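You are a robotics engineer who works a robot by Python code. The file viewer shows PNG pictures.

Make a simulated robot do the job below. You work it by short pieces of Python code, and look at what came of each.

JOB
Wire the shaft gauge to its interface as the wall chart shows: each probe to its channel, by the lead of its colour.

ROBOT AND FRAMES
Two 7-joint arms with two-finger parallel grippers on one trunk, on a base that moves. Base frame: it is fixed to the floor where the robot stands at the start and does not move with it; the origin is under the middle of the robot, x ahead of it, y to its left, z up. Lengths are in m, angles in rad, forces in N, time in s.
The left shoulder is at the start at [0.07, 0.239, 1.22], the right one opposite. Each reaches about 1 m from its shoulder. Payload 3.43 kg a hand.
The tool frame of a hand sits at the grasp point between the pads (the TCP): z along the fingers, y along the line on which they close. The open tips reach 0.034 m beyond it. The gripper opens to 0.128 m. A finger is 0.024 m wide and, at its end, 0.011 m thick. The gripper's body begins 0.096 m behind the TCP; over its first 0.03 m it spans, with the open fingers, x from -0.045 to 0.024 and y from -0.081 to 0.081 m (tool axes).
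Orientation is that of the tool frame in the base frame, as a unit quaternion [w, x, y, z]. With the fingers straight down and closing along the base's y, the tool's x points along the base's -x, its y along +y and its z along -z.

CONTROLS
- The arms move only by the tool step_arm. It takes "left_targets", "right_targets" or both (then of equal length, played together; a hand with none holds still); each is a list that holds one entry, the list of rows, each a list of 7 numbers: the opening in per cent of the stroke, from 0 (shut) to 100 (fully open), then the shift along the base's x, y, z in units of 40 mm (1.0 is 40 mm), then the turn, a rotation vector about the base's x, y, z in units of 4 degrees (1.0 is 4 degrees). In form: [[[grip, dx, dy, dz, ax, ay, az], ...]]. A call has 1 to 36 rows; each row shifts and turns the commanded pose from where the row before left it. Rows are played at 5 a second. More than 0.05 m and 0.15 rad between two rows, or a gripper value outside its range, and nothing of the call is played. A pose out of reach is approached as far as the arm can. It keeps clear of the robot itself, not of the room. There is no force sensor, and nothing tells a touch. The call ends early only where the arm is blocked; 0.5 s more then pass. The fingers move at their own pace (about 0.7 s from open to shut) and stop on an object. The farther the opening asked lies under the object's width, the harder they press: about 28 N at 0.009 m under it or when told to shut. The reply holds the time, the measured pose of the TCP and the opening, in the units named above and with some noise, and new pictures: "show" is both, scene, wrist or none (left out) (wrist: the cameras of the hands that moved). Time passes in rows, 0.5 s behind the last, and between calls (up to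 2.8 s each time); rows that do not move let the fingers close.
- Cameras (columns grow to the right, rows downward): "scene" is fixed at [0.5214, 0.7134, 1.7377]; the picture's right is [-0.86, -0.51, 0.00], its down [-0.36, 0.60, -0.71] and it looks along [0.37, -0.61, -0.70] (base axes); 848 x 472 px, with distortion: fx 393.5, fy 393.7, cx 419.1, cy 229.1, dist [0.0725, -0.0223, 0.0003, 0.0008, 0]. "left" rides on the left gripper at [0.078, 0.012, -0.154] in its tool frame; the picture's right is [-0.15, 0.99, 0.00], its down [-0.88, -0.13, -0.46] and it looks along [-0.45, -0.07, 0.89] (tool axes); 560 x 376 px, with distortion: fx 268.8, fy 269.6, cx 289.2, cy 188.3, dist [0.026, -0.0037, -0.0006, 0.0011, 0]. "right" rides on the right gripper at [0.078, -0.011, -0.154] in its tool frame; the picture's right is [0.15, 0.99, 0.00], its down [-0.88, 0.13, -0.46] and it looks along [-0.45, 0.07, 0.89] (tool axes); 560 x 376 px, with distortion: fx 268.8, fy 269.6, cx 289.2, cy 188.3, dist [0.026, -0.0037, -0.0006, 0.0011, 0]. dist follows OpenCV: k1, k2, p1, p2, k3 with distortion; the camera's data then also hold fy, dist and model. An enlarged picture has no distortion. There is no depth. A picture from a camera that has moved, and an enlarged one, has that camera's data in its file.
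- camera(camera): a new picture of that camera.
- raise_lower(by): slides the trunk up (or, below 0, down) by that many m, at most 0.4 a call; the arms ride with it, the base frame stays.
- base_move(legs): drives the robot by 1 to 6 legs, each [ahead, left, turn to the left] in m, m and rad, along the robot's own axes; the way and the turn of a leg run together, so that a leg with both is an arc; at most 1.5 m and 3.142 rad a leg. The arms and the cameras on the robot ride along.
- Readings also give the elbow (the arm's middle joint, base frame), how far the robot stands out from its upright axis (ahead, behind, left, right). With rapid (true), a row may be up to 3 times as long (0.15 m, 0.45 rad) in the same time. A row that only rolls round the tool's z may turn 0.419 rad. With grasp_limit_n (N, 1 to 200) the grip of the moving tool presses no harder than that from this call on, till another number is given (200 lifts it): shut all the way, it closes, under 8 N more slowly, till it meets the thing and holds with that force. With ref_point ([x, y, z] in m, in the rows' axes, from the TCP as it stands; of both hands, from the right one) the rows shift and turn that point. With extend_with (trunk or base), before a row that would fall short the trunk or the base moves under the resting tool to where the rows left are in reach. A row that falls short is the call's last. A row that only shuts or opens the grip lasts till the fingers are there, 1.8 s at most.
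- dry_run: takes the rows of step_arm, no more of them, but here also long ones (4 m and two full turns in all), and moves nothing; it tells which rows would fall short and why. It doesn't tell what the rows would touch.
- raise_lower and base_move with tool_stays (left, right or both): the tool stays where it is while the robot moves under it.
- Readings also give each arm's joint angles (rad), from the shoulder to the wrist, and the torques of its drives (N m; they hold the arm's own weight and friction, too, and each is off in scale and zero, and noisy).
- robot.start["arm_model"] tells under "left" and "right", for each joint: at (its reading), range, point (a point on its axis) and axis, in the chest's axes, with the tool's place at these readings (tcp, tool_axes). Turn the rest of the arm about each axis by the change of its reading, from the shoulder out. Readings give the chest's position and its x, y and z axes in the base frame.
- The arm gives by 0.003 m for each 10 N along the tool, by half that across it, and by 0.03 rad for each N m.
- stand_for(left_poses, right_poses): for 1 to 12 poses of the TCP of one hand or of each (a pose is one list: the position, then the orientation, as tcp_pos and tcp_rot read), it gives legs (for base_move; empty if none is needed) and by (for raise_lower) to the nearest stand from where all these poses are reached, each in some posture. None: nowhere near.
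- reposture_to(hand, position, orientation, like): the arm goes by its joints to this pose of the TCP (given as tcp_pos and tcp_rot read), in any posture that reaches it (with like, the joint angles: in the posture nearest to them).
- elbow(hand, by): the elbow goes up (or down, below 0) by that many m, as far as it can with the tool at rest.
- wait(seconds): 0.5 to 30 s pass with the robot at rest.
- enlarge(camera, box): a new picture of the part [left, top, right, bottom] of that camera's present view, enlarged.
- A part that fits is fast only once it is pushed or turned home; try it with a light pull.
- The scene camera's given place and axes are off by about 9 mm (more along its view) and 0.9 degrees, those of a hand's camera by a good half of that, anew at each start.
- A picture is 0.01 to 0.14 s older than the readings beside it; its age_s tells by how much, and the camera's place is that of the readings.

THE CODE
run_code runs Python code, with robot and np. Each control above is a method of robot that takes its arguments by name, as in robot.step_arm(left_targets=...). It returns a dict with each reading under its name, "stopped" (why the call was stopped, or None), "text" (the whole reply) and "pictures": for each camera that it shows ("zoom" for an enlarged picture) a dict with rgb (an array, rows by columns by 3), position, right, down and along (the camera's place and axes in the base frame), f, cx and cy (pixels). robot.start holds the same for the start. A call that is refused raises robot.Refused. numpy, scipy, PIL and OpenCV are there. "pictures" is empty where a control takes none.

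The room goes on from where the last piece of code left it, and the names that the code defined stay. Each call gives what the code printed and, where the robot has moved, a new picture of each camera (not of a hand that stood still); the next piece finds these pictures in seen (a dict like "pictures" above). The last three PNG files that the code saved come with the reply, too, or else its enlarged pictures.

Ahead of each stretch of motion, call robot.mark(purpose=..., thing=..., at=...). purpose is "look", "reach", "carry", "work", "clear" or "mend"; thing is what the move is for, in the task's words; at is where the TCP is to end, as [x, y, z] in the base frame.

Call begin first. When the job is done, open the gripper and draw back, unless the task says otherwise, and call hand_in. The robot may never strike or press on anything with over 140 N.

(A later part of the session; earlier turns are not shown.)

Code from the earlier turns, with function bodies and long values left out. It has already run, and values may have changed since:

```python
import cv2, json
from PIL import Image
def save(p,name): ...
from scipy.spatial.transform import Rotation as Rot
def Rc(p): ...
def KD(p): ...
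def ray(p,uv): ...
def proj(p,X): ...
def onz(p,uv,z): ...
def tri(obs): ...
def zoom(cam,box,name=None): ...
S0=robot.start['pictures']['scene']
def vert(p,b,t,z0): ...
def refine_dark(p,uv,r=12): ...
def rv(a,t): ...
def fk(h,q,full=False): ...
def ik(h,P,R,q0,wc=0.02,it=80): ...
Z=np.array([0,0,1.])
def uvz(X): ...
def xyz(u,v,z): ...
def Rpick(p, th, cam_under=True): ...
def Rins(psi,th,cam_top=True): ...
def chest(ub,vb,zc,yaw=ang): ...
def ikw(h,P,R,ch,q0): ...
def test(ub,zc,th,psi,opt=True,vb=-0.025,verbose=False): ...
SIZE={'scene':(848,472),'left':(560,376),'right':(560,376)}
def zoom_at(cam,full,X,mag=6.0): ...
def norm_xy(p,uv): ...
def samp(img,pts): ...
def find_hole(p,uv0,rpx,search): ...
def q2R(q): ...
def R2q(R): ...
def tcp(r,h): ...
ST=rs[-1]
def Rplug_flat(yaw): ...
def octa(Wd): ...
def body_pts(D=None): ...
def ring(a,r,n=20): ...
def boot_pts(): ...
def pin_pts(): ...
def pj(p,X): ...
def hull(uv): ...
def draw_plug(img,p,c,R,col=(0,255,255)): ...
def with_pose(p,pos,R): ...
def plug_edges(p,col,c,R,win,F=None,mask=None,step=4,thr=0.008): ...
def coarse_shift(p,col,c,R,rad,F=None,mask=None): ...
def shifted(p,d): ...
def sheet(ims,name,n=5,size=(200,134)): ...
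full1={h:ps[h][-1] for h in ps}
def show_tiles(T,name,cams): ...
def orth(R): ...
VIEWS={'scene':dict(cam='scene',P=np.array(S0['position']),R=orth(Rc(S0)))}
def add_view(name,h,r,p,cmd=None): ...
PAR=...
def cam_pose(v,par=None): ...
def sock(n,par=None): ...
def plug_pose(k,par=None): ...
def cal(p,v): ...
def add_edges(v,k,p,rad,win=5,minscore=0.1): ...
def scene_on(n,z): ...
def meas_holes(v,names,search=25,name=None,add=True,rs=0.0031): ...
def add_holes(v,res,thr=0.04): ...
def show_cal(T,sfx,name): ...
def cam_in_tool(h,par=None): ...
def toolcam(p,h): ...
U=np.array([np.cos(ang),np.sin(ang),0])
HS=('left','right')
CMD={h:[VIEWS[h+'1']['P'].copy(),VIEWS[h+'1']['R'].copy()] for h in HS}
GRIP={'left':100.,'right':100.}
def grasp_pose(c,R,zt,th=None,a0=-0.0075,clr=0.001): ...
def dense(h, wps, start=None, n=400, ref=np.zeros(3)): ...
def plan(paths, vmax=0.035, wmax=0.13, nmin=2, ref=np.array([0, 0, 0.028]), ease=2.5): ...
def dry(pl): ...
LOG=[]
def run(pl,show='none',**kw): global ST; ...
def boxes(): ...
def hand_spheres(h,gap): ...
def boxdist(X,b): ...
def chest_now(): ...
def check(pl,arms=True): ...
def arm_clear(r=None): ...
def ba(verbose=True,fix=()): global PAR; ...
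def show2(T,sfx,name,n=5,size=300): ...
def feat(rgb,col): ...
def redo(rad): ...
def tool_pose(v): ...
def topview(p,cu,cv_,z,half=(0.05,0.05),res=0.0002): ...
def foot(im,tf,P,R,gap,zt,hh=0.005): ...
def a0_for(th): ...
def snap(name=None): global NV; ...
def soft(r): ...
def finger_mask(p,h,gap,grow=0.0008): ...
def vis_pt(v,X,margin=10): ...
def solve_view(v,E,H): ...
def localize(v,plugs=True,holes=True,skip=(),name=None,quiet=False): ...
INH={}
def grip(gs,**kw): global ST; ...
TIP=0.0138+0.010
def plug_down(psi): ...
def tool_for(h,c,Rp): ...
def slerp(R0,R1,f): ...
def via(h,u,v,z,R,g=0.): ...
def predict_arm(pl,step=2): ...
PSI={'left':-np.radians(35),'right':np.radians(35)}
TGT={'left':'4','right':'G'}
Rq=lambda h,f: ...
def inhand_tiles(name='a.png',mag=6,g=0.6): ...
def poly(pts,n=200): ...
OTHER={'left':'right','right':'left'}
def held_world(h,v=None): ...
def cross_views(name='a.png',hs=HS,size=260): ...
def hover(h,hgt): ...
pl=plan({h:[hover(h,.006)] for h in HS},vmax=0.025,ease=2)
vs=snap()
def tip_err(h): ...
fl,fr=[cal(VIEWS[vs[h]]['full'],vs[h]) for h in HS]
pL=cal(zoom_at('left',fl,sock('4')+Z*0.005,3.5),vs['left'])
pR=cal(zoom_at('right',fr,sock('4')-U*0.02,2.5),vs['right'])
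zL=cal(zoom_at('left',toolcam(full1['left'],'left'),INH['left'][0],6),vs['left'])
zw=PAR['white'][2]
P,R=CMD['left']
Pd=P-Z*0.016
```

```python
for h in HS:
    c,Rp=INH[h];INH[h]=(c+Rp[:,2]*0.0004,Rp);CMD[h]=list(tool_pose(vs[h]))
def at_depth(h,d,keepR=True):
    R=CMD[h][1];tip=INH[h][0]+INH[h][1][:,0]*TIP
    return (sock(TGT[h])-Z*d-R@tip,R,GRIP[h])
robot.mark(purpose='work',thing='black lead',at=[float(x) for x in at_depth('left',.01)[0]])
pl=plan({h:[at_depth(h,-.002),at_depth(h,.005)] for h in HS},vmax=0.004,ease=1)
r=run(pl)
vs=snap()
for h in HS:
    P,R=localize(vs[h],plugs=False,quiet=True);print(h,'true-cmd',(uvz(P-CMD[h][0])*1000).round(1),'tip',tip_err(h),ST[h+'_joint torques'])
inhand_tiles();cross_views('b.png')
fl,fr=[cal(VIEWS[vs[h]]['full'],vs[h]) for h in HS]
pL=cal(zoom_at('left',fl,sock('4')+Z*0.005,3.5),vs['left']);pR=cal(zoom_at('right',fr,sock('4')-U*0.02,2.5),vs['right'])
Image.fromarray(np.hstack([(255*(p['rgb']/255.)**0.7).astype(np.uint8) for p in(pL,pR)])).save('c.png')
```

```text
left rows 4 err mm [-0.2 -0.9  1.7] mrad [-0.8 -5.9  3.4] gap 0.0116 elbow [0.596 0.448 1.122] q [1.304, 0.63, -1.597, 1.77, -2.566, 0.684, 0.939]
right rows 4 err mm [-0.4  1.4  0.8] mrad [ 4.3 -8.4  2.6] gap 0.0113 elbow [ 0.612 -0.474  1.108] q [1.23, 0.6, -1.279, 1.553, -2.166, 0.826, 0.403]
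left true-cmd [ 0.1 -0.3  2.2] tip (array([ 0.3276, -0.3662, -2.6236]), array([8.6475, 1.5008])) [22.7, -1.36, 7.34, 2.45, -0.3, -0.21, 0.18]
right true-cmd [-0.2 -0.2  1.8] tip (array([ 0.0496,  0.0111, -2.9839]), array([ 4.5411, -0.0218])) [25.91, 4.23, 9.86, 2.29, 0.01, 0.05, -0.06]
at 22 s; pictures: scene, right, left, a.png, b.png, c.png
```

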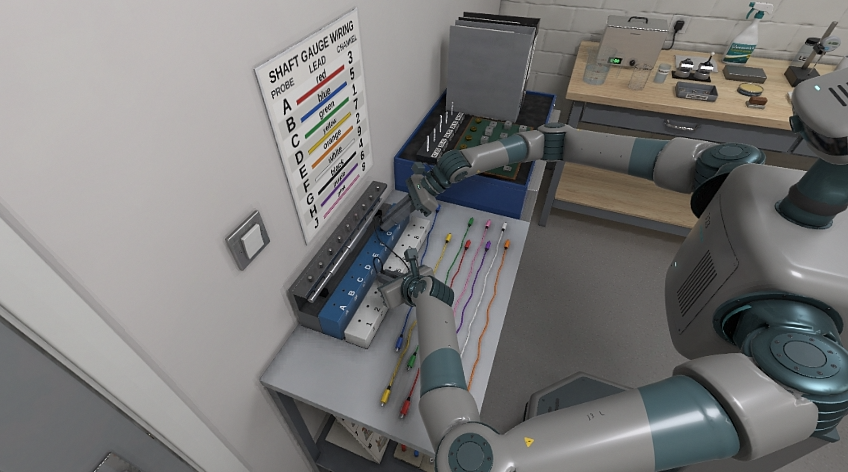

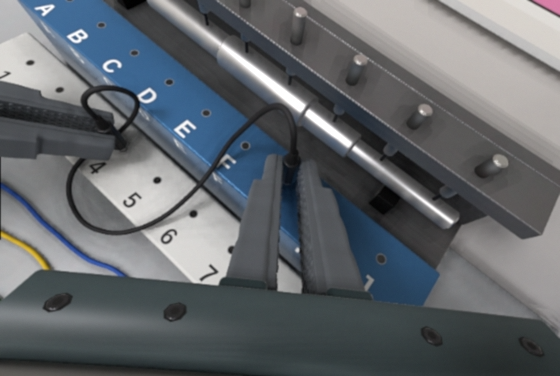

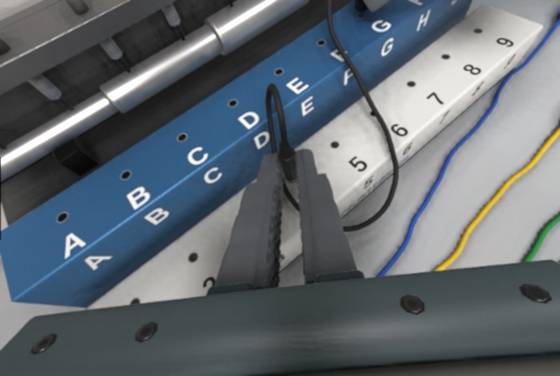

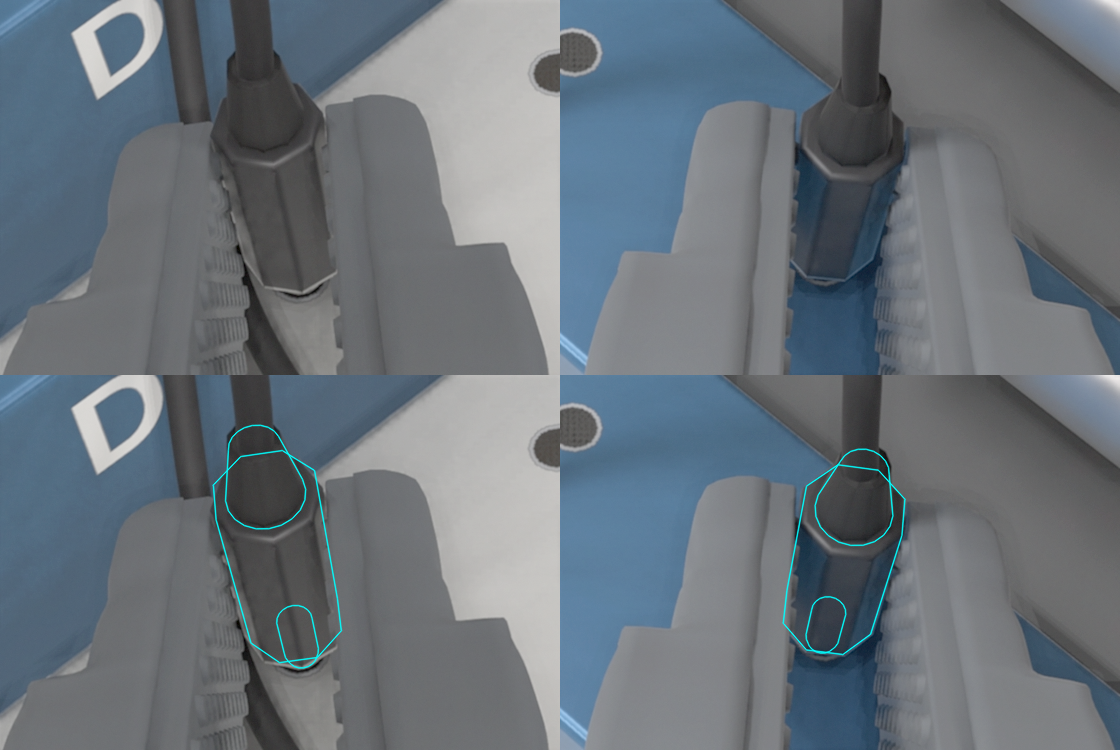

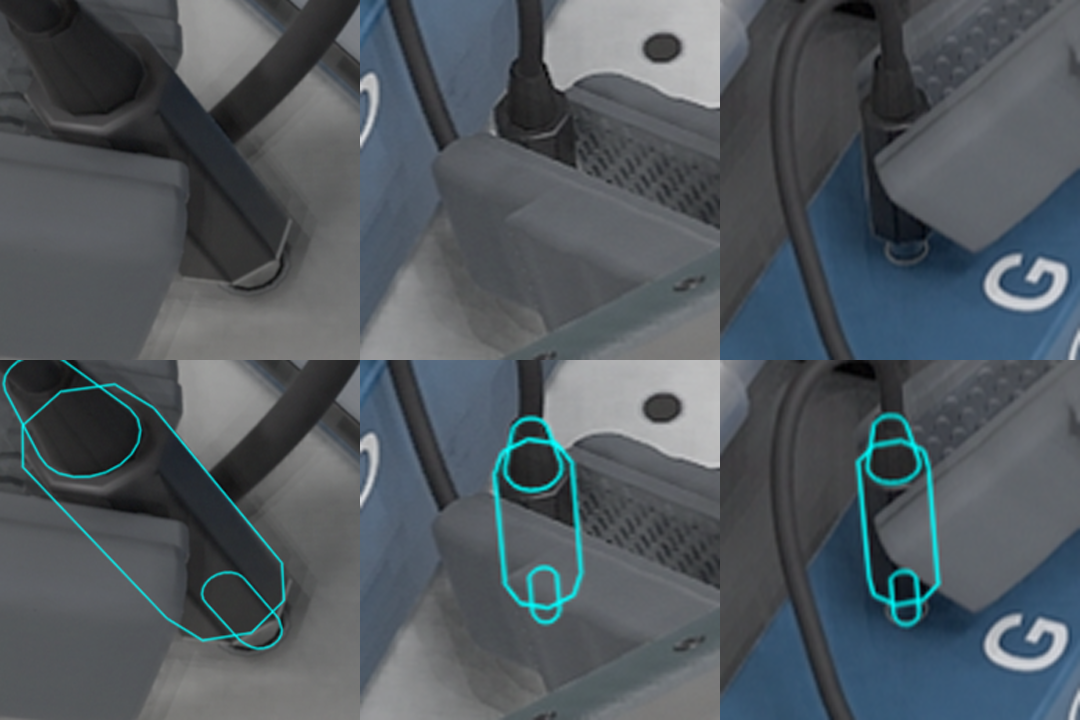

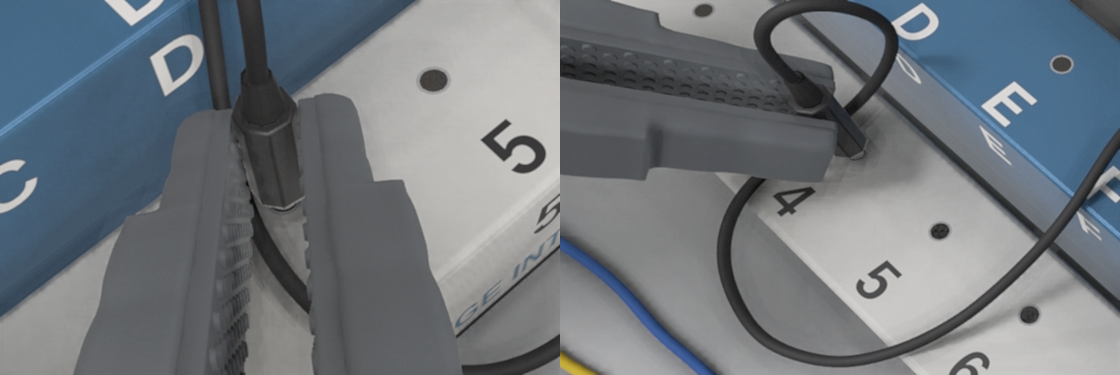

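```python
zL=cal(zoom_at('left',toolcam(full1['left'],'left'),INH['left'][0],6),vs['left'])
for uv in[(250,290),(262,335),(285,372)]: print([uvz(onz(zL,uv,zw+d)-sock('4')).round(4)*1000 for d in(.002,.006)])
pl=plan({'left':[at_depth('left',.0085)],'right':[at_depth('right',.0125)]},vmax=0.004,ease=1)
r=run(pl)
def status(names=('a.png','b.png')):
    global vs
    vs=snap()
    for h in HS:
        if h not in INH: continue
        P,R=localize(vs[h],plugs=False,quiet=True);t=tip_err(h);print(h,'true-cmd',(uvz(P-CMD[h][0])*1000).round(1),'tip',t[0].round(2),'tilt',t[1].round(0),'nH',len(VIEWS[vs[h]]['H']),ST[h+'_joint torques'])
status();inhand_tiles();cross_views('b.png')
```

```text
[array([2. , 6.4, 2. ]), array([-0.1,  7.4,  6. ])]
[array([-4.1,  9.5,  2. ]), array([-6.1, 10.4,  6. ])]
[array([-10.1,  10.7,   2. ]), array([-12. ,  11.6,   6. ])]
left rows 3 err mm [-0.7  0.5  3.6] mrad [ -2.7 -10.1   0.8] gap 0.0116 elbow [0.595 0.446 1.12 ] q [1.295, 0.628, -1.593, 1.765, -2.576, 0.679, 0.941]
right rows 3 err mm [-0.4 -0.8  6.8] mrad [ 13.9 -18.    0.3] gap 0.0113 elbow [ 0.608 -0.477  1.104] q [1.218, 0.602, -1.276, 1.553, -2.182, 0.81, 0.407]
left true-cmd [-0.  -0.2  3.8] tip [ 0.34 -0.35 -4.36] tilt [13. -1.] nH 11 [21.33, -0.33, 4.74, 1.98, 0.24, 0.22, 0.15]
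right true-cmd [-0.7 -0.5  6. ] tip [ 0.05  0.03 -5.91] tilt [15.  7.] nH 10 [20.42, 4.0, 6.01, 2.15, 0.56, 1.24, 0.02]
at 22 s; pictures: scene, right, a.png, b.png
```

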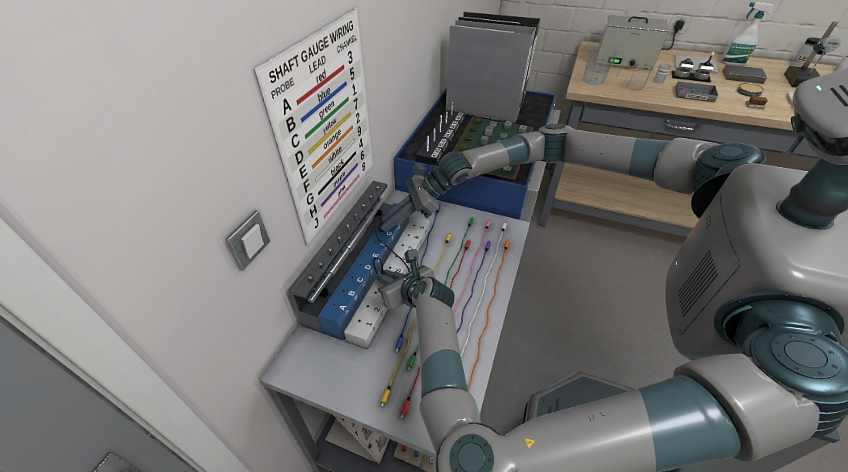

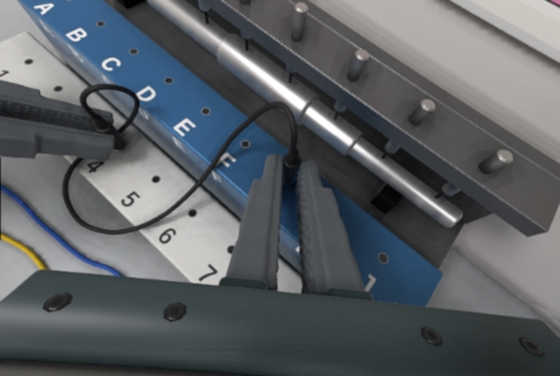

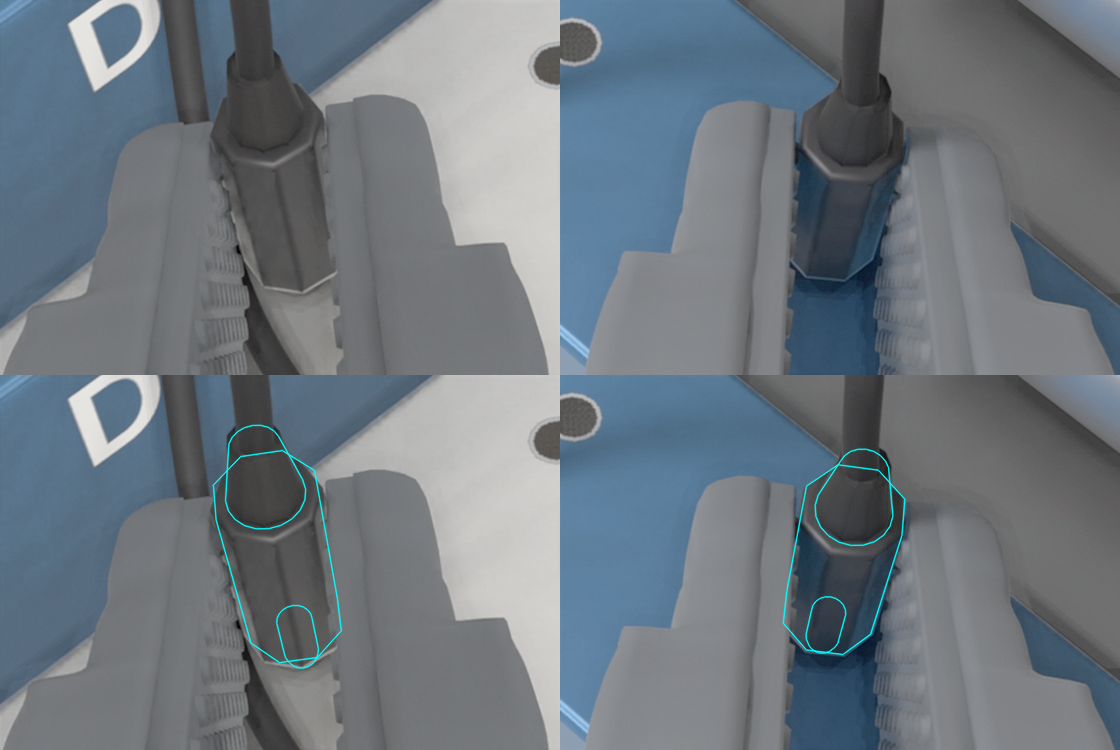

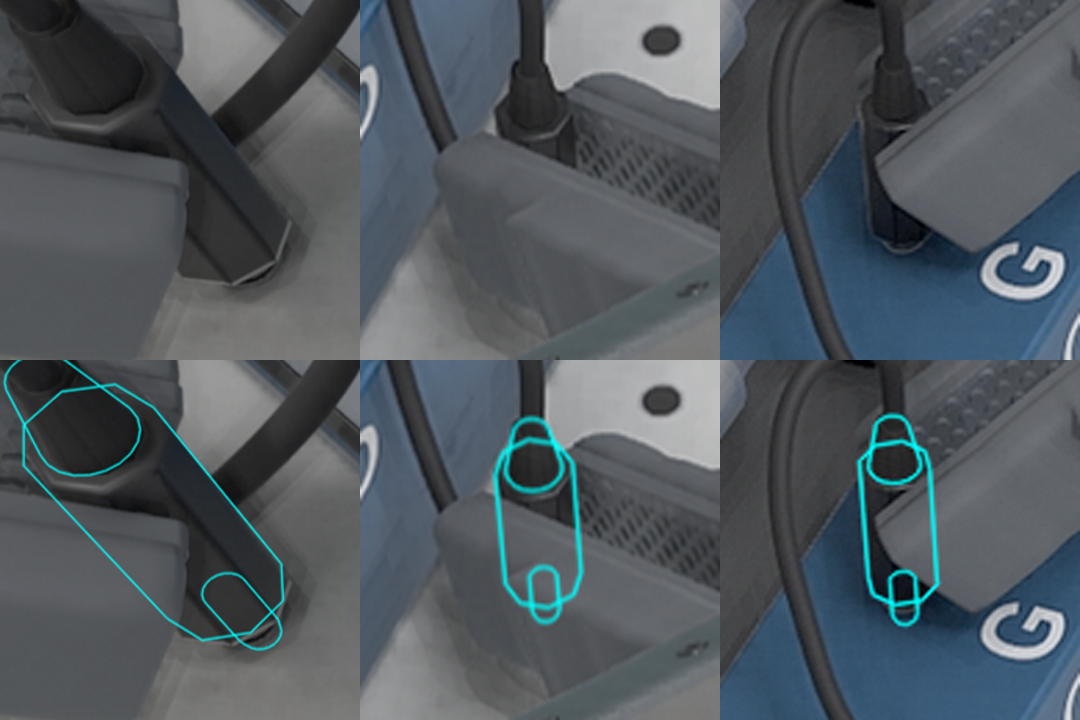

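```python
def force(h,r,r0):
    q=r[h+'_joint angles'];p,Rt,pts,axs=fk(h,q,True);p=p+Rt@np.array([0,0,.045])
    J=np.cross(axs,p-pts);dt=np.array(r[h+'_joint torques'])-np.array(r0[h+'_joint torques']);w=1/np.array([1,1,.8,.6,.15,.15,.15])
    F=-np.linalg.lstsq(J*w[:,None],dt*w,rcond=None)[0];Fz=-(J[:,2]*w**2)@dt/((J[:,2]*w)**2).sum()
    return F.round(1),round(Fz,1),J[:,2].round(2),dt.round(2)
R_hover=LOG[-5][5]
for h in HS:
    print(h,force(h,LOG[-3][5],R_hover));print(h,force(h,ST,R_hover))
ST=robot.wait(seconds=1.0);status()
for h in HS: print(h,force(h,ST,R_hover))
```

```text
left (array([1.4, 0.1, 3.5]), np.float64(3.8), array([ 0.7 , -0.05,  0.57,  0.11, -0.12, -0.13,  0.  ]), array([-2.96,  0.25, -2.52,  0.15,  0.59,  0.34,  0.04]))
left (array([ 2.8, -0.8,  6.3]), np.float64(7.4), array([ 0.71, -0.05,  0.57,  0.11, -0.12, -0.13,  0.  ]), array([-4.33,  1.28, -5.12, -0.32,  1.13,  0.77,  0.01]))
right (array([0.7, 0.6, 3. ]), np.float64(3.6), array([ 0.77, -0.05,  0.55,  0.16, -0.06, -0.2 ,  0.  ]), array([-3.33,  1.51, -1.67, -0.51,  0.24,  0.68,  0.  ]))
right (array([ 1.4, -0.2,  9.4]), np.float64(9.9), array([ 0.77, -0.05,  0.55,  0.16, -0.06, -0.2 ,  0.  ]), array([-8.82,  1.28, -5.52, -0.65,  0.79,  1.87,  0.08]))
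left true-cmd [-0.  -0.2  3.7] tip [ 0.34 -0.36 -4.45] tilt [13. -0.] nH 11 [21.06, -0.74, 5.37, 2.09, 0.13, 0.34, 0.15]
right true-cmd [-0.7 -0.6  5.9] tip [ 0.05  0.02 -5.99] tilt [16.  8.] nH 10 [20.98, 3.67, 5.72, 1.93, 0.59, 1.36, -0.02]
left (array([ 2.5, -1. ,  6.1]), np.float64(7.3), array([ 0.71, -0.05,  0.57,  0.11, -0.12, -0.13,  0.  ]), array([-4.6 ,  0.87, -4.49, -0.21,  1.02,  0.89,  0.01]))
right (array([1.6, 0.1, 9.6]), np.float64(10.3), array([ 0.77, -0.05,  0.55,  0.16, -0.06, -0.2 ,  0.  ]), array([-8.26,  0.95, -5.81, -0.87,  0.82,  1.99,  0.04]))
at 23 s; pictures: scene, 470_zoom.png, 471_zoom.png, 472_zoom.png
```

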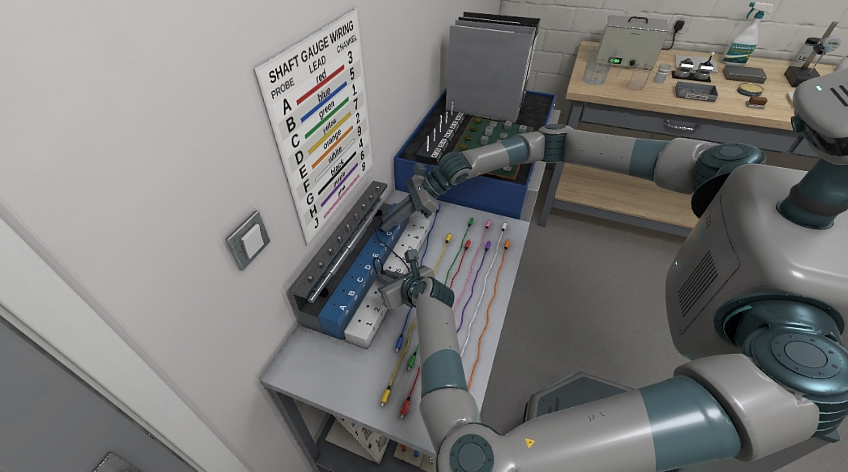

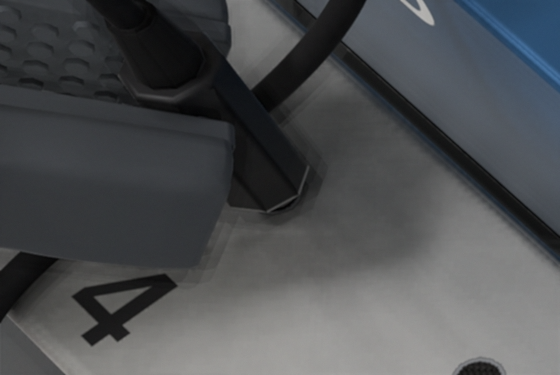

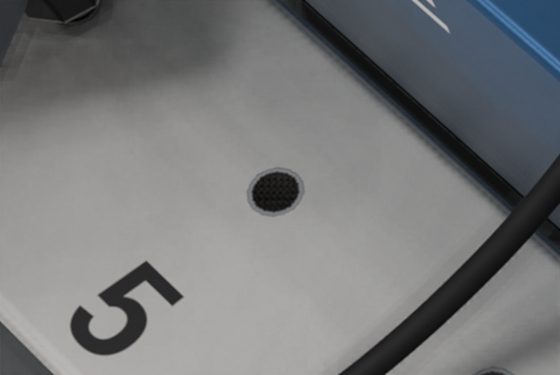

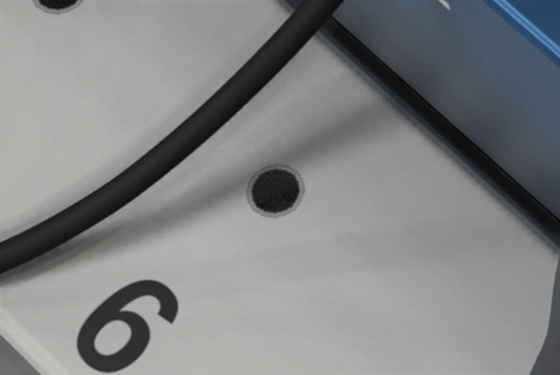

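```python
def press_pose(h,d,F,ct=0.0020,cz=0.00060):
    Rp=plug_down(PSI[h]);f=-Rp[:,2];ax=np.cross(Z,f)   # turning about ax pitches the hand down
    R=Rot.from_rotvec(ax*ct*F).as_matrix()@Rp@INH[h][1].T
    tip=INH[h][0]+INH[h][1][:,0]*TIP
    return (sock(TGT[h])-Z*(d+cz*F)-R@tip,R,GRIP[h])
P_,R_,_=press_pose('right',.01,18);print(uvz(R_@INH['right'][1][:,0]),uvz(P_-CMD['right'][0]))
pl=plan({'right':[press_pose('right',.010,18)]},vmax=0.004,wmax=0.02,ease=1)
r=run(pl);status();print(force('right',ST,R_hover));inhand_tiles();cross_views('b.png',('right',))
```

```text
[-0.0295 -0.0206 -0.9994] [ 0.0013  0.0008 -0.0074]
right rows 4 err mm [-1.7  0.   8.4] mrad [ 22.7 -27.8   4.6] gap 0.0113 elbow [ 0.611 -0.473  1.102] q [1.223, 0.593, -1.281, 1.536, -2.162, 0.822, 0.393]
left true-cmd [-0.1 -0.2  3.7] tip [ 0.34 -0.37 -4.45] tilt [14.  1.] nH 11 [21.62, -0.86, 6.0, 2.16, 0.25, 0.1, 0.13]
right true-cmd [-1.2 -0.9  9.6] tip [  0.04  -0.   -10.33] tilt [-2. -2.] nH 10 [17.76, 4.31, 3.11, 0.88, 0.83, 2.26, -0.09]
(array([ 1.4,  0.2, 14.2]), np.float64(14.9), array([ 0.77, -0.05,  0.55,  0.16, -0.06, -0.2 ,  0.  ]), array([-11.48,   1.59,  -8.42,  -1.92,   1.06,   2.89,  -0.03]))
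at 24 s; pictures: scene, right, a.png, b.png
```

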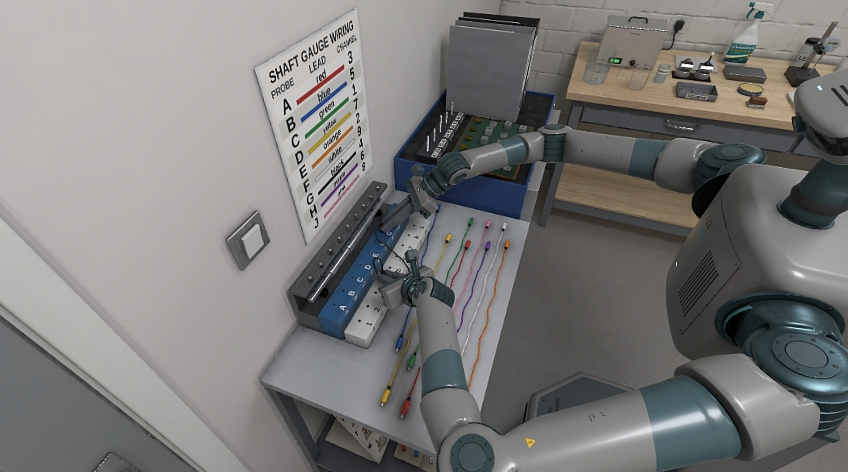

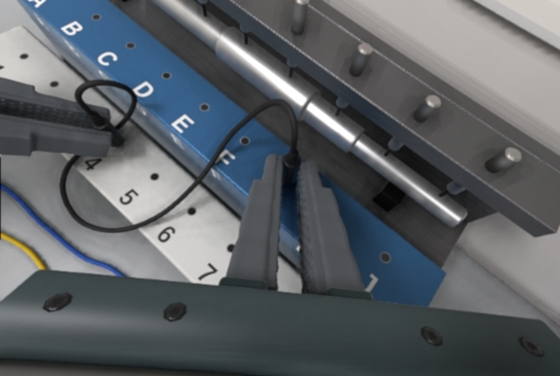

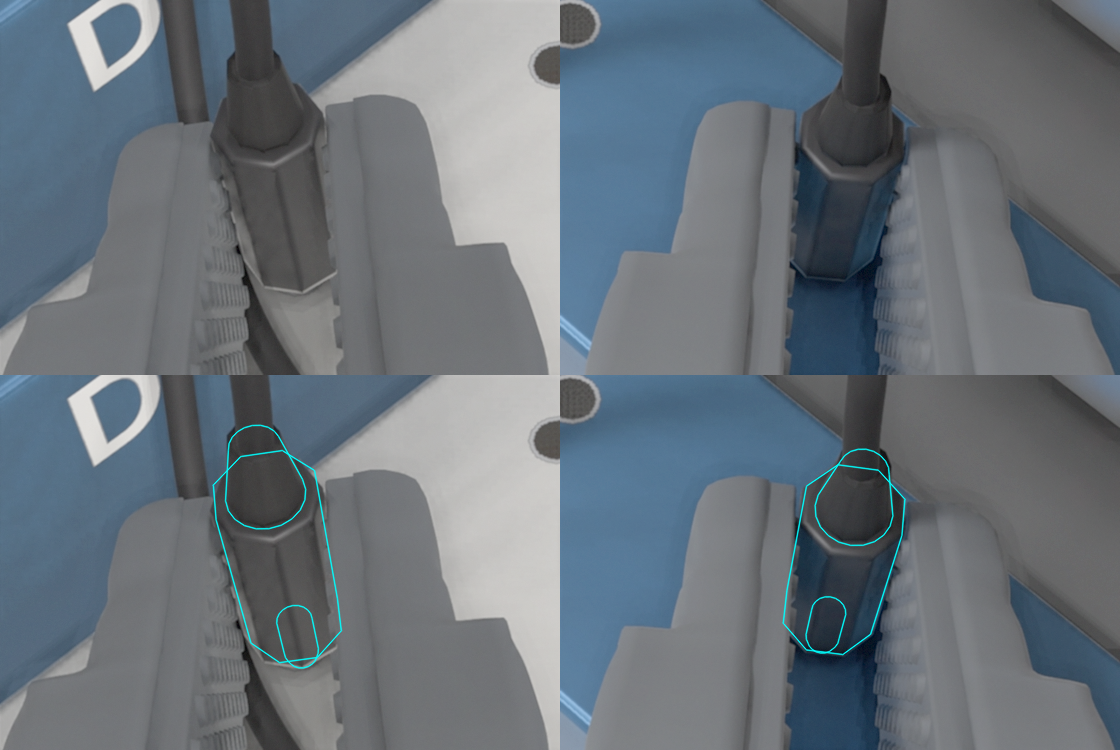

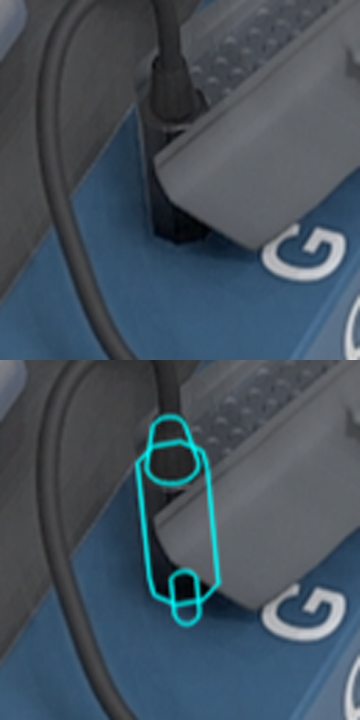

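```python
pl=plan({'right':[press_pose('right',.0102,-3.5)]},vmax=0.005,wmax=0.02,ease=1)
r=run(pl);status();print(force('right',ST,R_hover));cross_views('b.png',('right',))
```

```text
right rows 4 err mm [-0.6  0.9 -3.4] mrad [ 7.6 -2.5  3.2] gap 0.0113 elbow [ 0.607 -0.475  1.102] q [1.213, 0.602, -1.271, 1.553, -2.178, 0.812, 0.407]
left true-cmd [ 0.1 -0.1  3.6] tip [ 0.34 -0.37 -4.66] tilt [10. -1.] nH 11 [21.43, -0.28, 5.76, 1.48, -0.06, 0.48, 0.16]
right true-cmd [ 0.1 -0.2 -2.3] tip [  0.08   0.08 -10.29] tilt [ 6. 11.] nH 10 [29.67, 4.25, 12.35, 4.21, -0.15, -0.65, 0.02]
(array([ 4.1,  2. , -3.2]), np.float64(-0.5), array([ 0.77, -0.05,  0.55,  0.16, -0.06, -0.2 ,  0.  ]), array([ 0.43,  1.53,  0.82,  1.41,  0.08, -0.02,  0.08]))
at 26 s; pictures: scene, b.png
```

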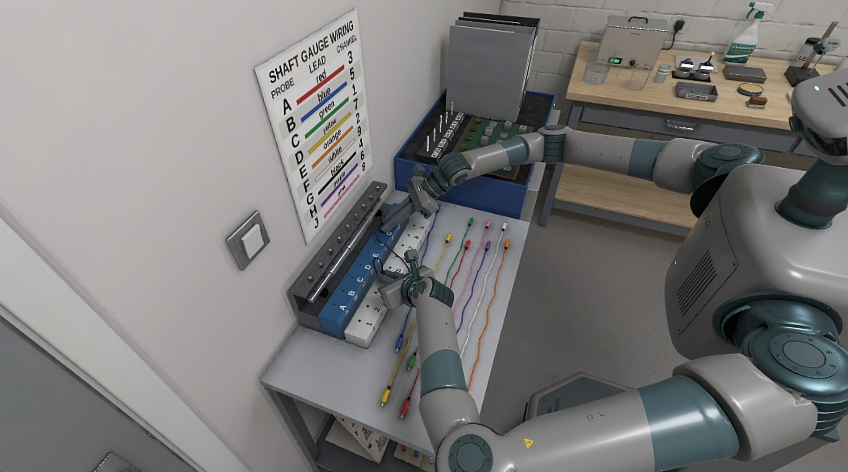

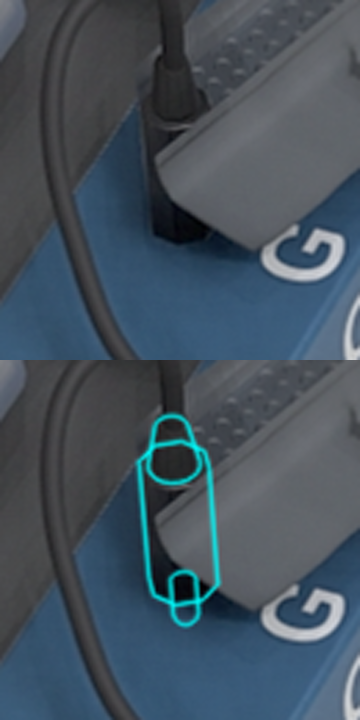

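```python
robot.mark(purpose='work',thing='black lead',at=[float(x) for x in press_pose('left',.0102,0)[0]])
pl=plan({'left':[press_pose('left',.0102,15)]},vmax=0.004,wmax=0.02,ease=1)
r=run(pl);status();print(force('left',ST,R_hover));inhand_tiles();cross_views('b.png',('left',))
```

```text
left rows 4 err mm [-0.2  0.2  9.1] mrad [ -3.5 -19.1   3.1] gap 0.0116 elbow [0.599 0.442 1.123] q [1.3, 0.623, -1.6, 1.756, -2.548, 0.686, 0.929]
left true-cmd [-0.4  0.   9.3] tip [ 0.34 -0.31 -9.3 ] tilt [-7.  8.] nH 11 [15.35, -1.88, 1.47, 0.63, 0.89, 1.0, 0.15]
right true-cmd [-0.  -0.3 -2.3] tip [  0.05   0.06 -10.21] tilt [ 8. 12.] nH 10 [29.83, 3.48, 12.53, 4.05, -0.02, -0.77, -0.09]
(array([-1.6,  2.5, 15.6]), np.float64(13.7), array([ 0.71, -0.05,  0.57,  0.11, -0.12, -0.14,  0.  ]), array([-10.31,  -0.27,  -8.39,  -1.67,   1.78,   1.55,   0.01]))
at 27 s; pictures: scene, left, a.png, b.png
```

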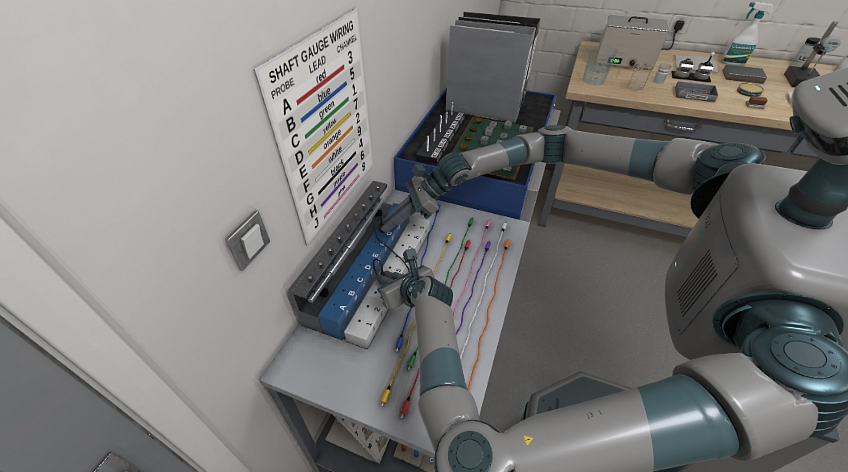

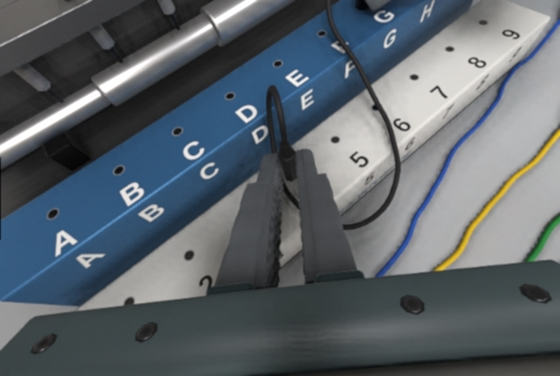

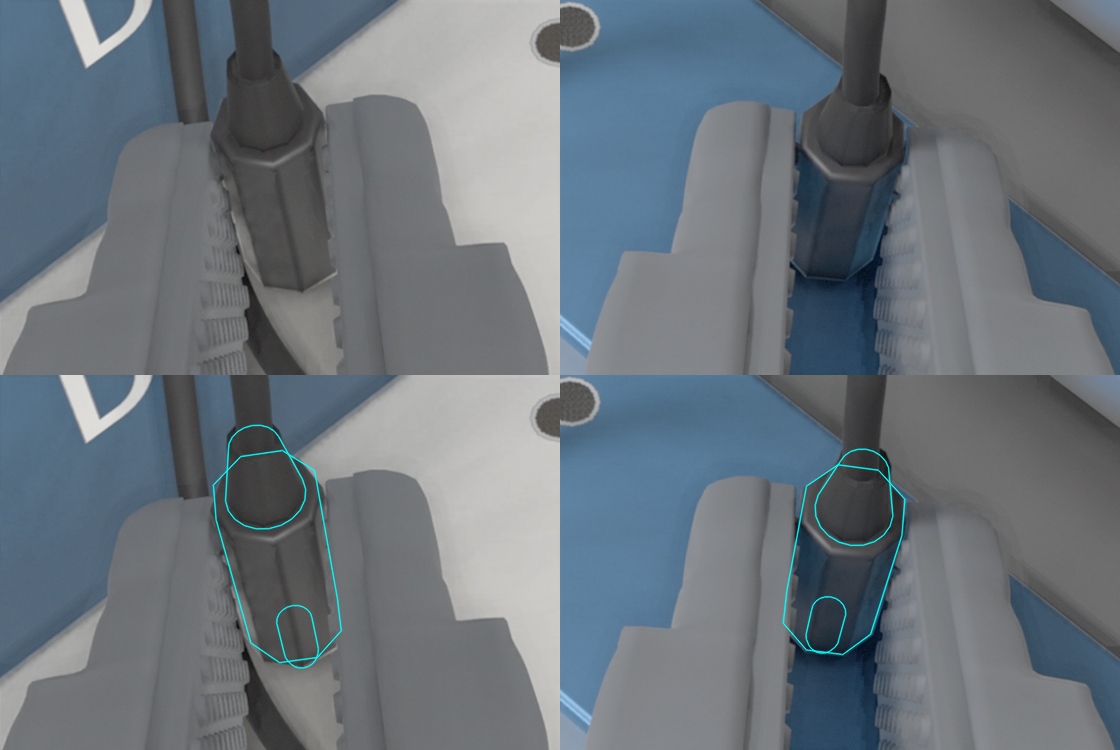

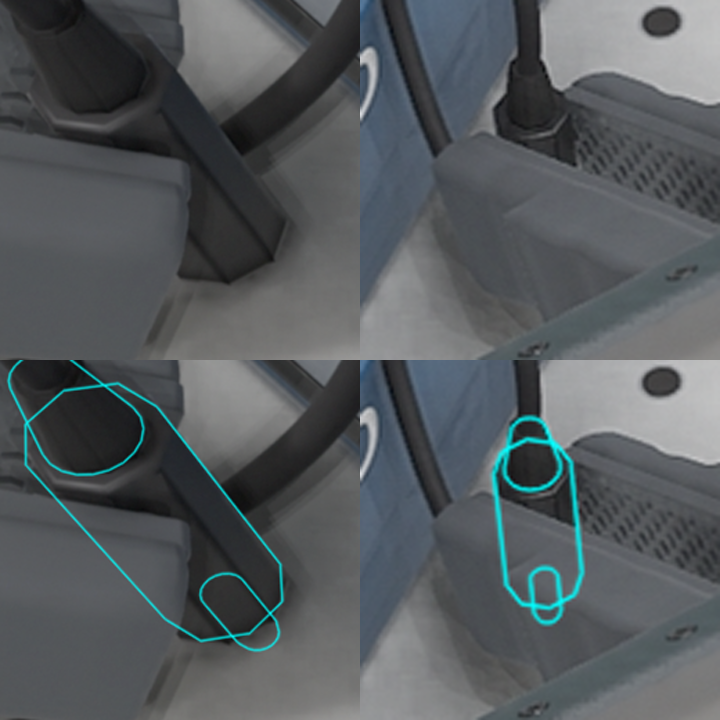

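```python
pl=plan({'left':[press_pose('left',.0097,-3.5)]},vmax=0.005,wmax=0.02,ease=1)
r=run(pl);status();print(force('left',ST,R_hover));inhand_tiles();cross_views('b.png',('left',))
```

```text
left rows 4 err mm [-0.8  0.6 -2.4] mrad [-0.7  3.5 -2.2] gap 0.0116 elbow [0.599 0.45  1.12 ] q [1.3, 0.634, -1.604, 1.768, -2.569, 0.667, 0.944]
left true-cmd [ 0.6 -0.1 -1.1] tip [ 0.35 -0.35 -8.75] tilt [ 3. -6.] nH 11 [27.95, 1.67, 11.14, 2.02, -1.08, -0.71, 0.09]
right true-cmd [ 0.1 -0.4 -2.3] tip [  0.05   0.07 -10.22] tilt [ 5. 14.] nH 10 [30.96, 5.32, 12.87, 3.59, -0.39, -0.63, -0.03]
(array([ 2.9, -3.3, -4.5]), np.float64(-1.8), array([ 0.7 , -0.05,  0.57,  0.11, -0.12, -0.14,  0.  ]), array([ 2.29,  3.28,  1.28, -0.28, -0.19, -0.16, -0.05]))
at 28 s; pictures: scene, a.png, b.png
```

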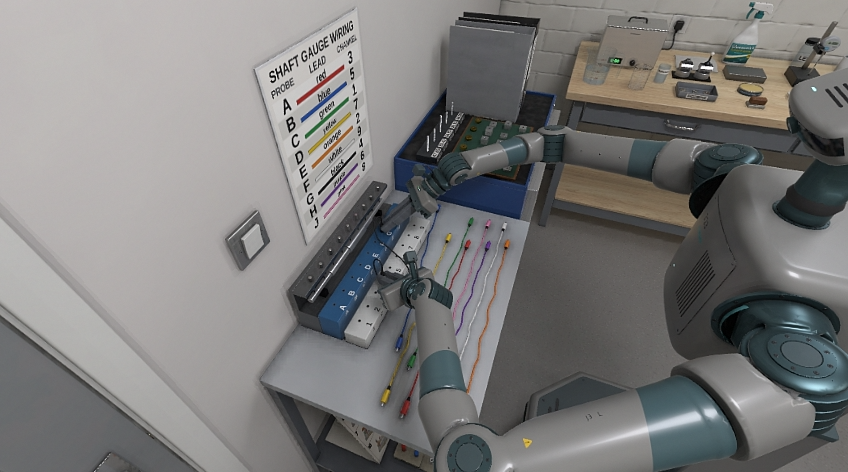

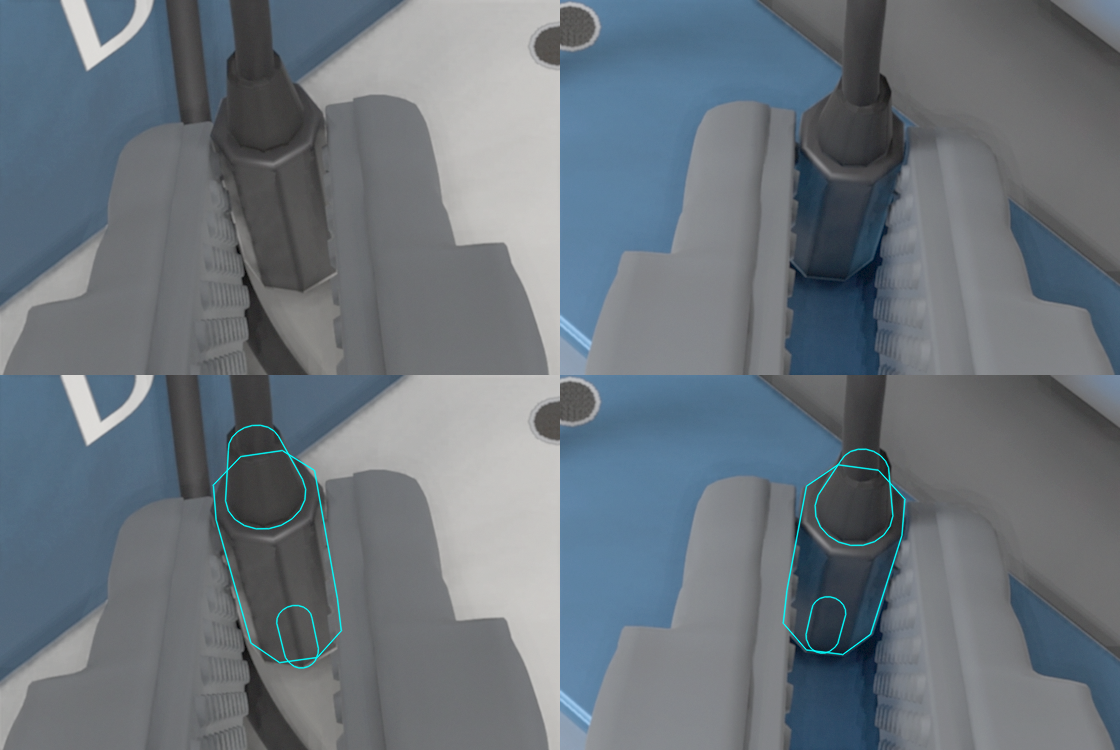

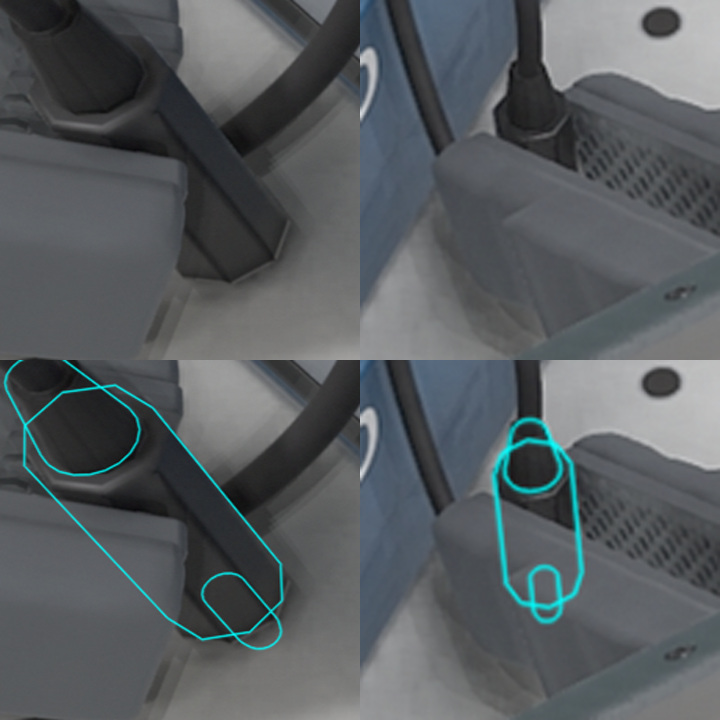

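```python
robot.mark(purpose='mend',thing='black lead',at=[float(x) for x in CMD['left'][0]])
P0_,R0_=tool_pose(vs['left']);cw,Rw=held_world('left')
grip({'left':16.5/1.28})
f_=-plug_down(PSI['left'])[:,2]
Pn,Rn=P0_+Z*0.0037+f_*0.0015,R0_
run(plan({'left':[(Pn,Rn,GRIP['left'])]},nmin=1,ease=0.01))
vs=snap();P,R=localize(vs['left'],plugs=False);localize(vs['right'],plugs=False,quiet=True)
INH['left']=(R.T@(cw-P),R.T@Rw);print(INH['left'][0]);inhand_tiles();cross_views('b.png',('left',))
```

```text
{'left': 0.0169} None
left rows 1 err mm [ 1.7  1.1 -1.2] mrad [ 2.4  2.6 -1.7] gap 0.0169 elbow [0.599 0.447 1.126] q [1.309, 0.632, -1.604, 1.765, -2.552, 0.67, 0.937]
left13 [-1.1  0.2  1.2 -2.1 -0.1 -1. ] sd [0.06 0.05 0.1  0.34 1.2  0.35] {'A': 0.04, 'B': 0.02, 'C': 0.04, 'D': 0.01, 'E': 0.03, 'F': 0.06, '2': 0.15, '5': 0.05, '7': 0.03, '8': 0.07, '9': 0.02}
[-0.0009  0.0008  0.0348]
at 29 s; pictures: scene, left, a.png, b.png
```

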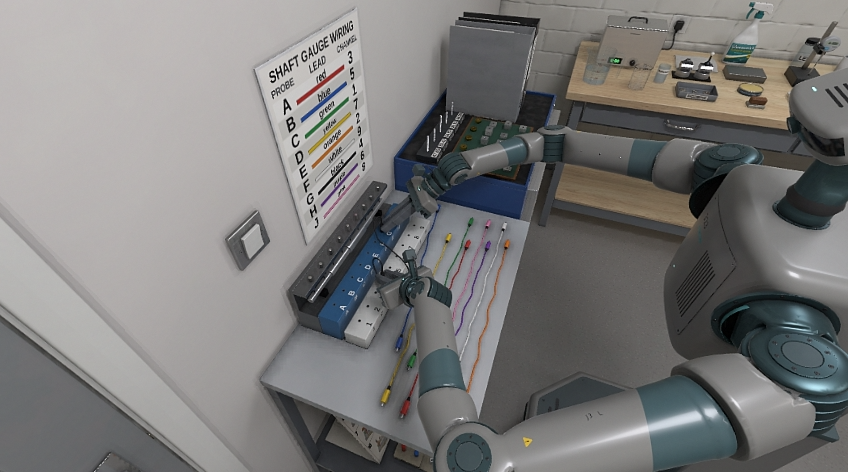

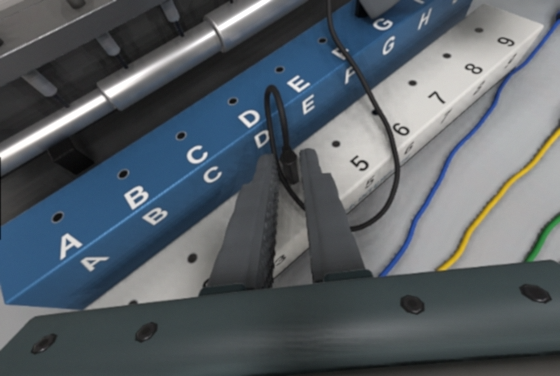

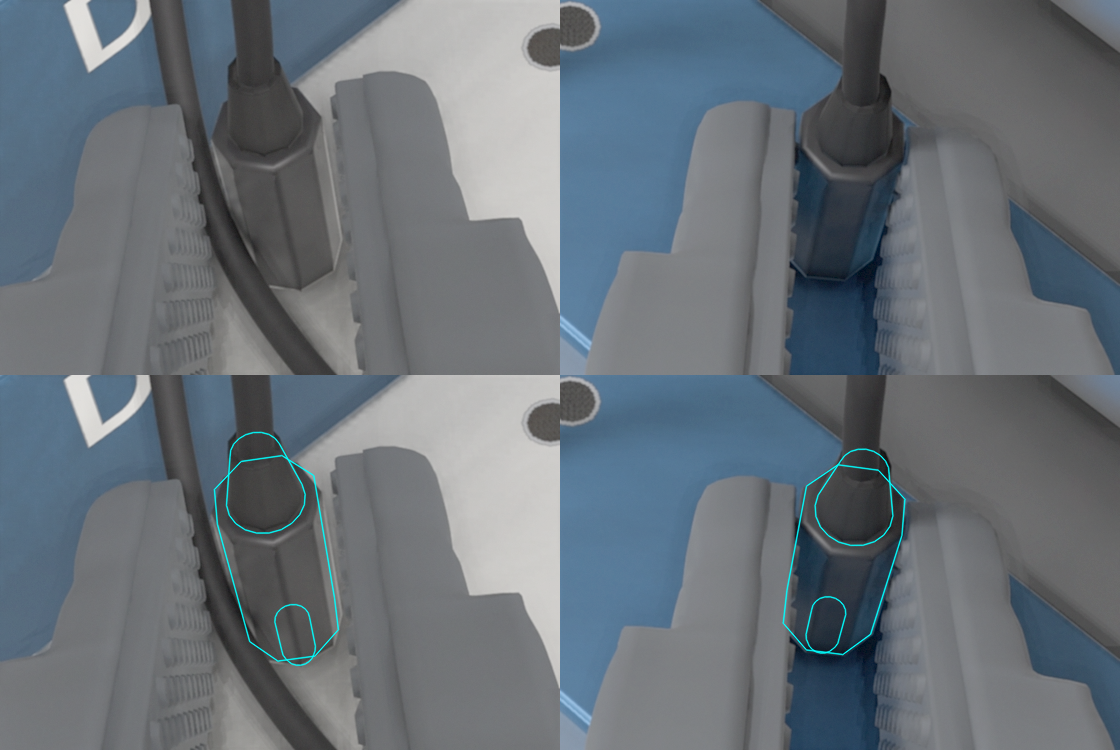

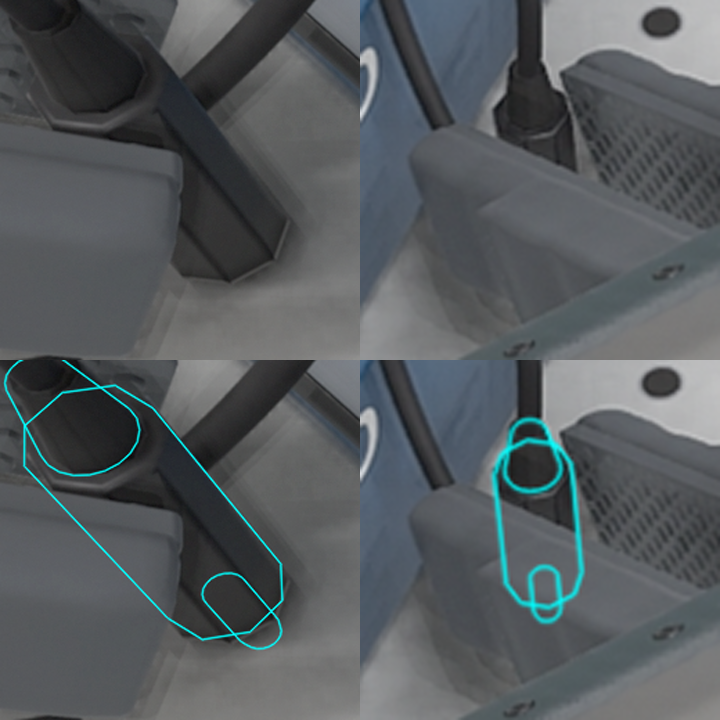

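```python
fl,fr=[cal(VIEWS[vs[h]]['full'],vs[h]) for h in HS]
pL=cal(zoom_at('left',fl,sock('4')+Z*0.005,3.5),vs['left']);pR=cal(zoom_at('right',fr,sock('4')-U*0.01,3),vs['right'])
Image.fromarray(np.hstack([(255*(p['rgb']/255.)**0.7).astype(np.uint8) for p in(pL,pR)])).save('a.png')
zL=cal(zoom_at('left',toolcam(full1['left'],'left'),INH['left'][0],6),vs['left'])
im=(255*(pR['rgb']/255.)**0.7).astype(np.uint8);im=cv2.resize(im,None,fx=2,fy=2,interpolation=cv2.INTER_CUBIC)
for uv,col in zip([(170,0),(195,120),(222,230),(265,305),(318,372)],[(255,0,0),(0,200,0),(0,0,255),(255,0,255),(0,200,200)]):
    for d in(.002,.006,.010,.014,.018,.022,.026):
        cv2.circle(im,tuple((pj(pR,onz(zL,uv,zw+d))[0]*2).astype(int)),3,col,-1)
Image.fromarray(im).save('b.png')
```

```text
at 29 s; pictures: a.png, b.png
```

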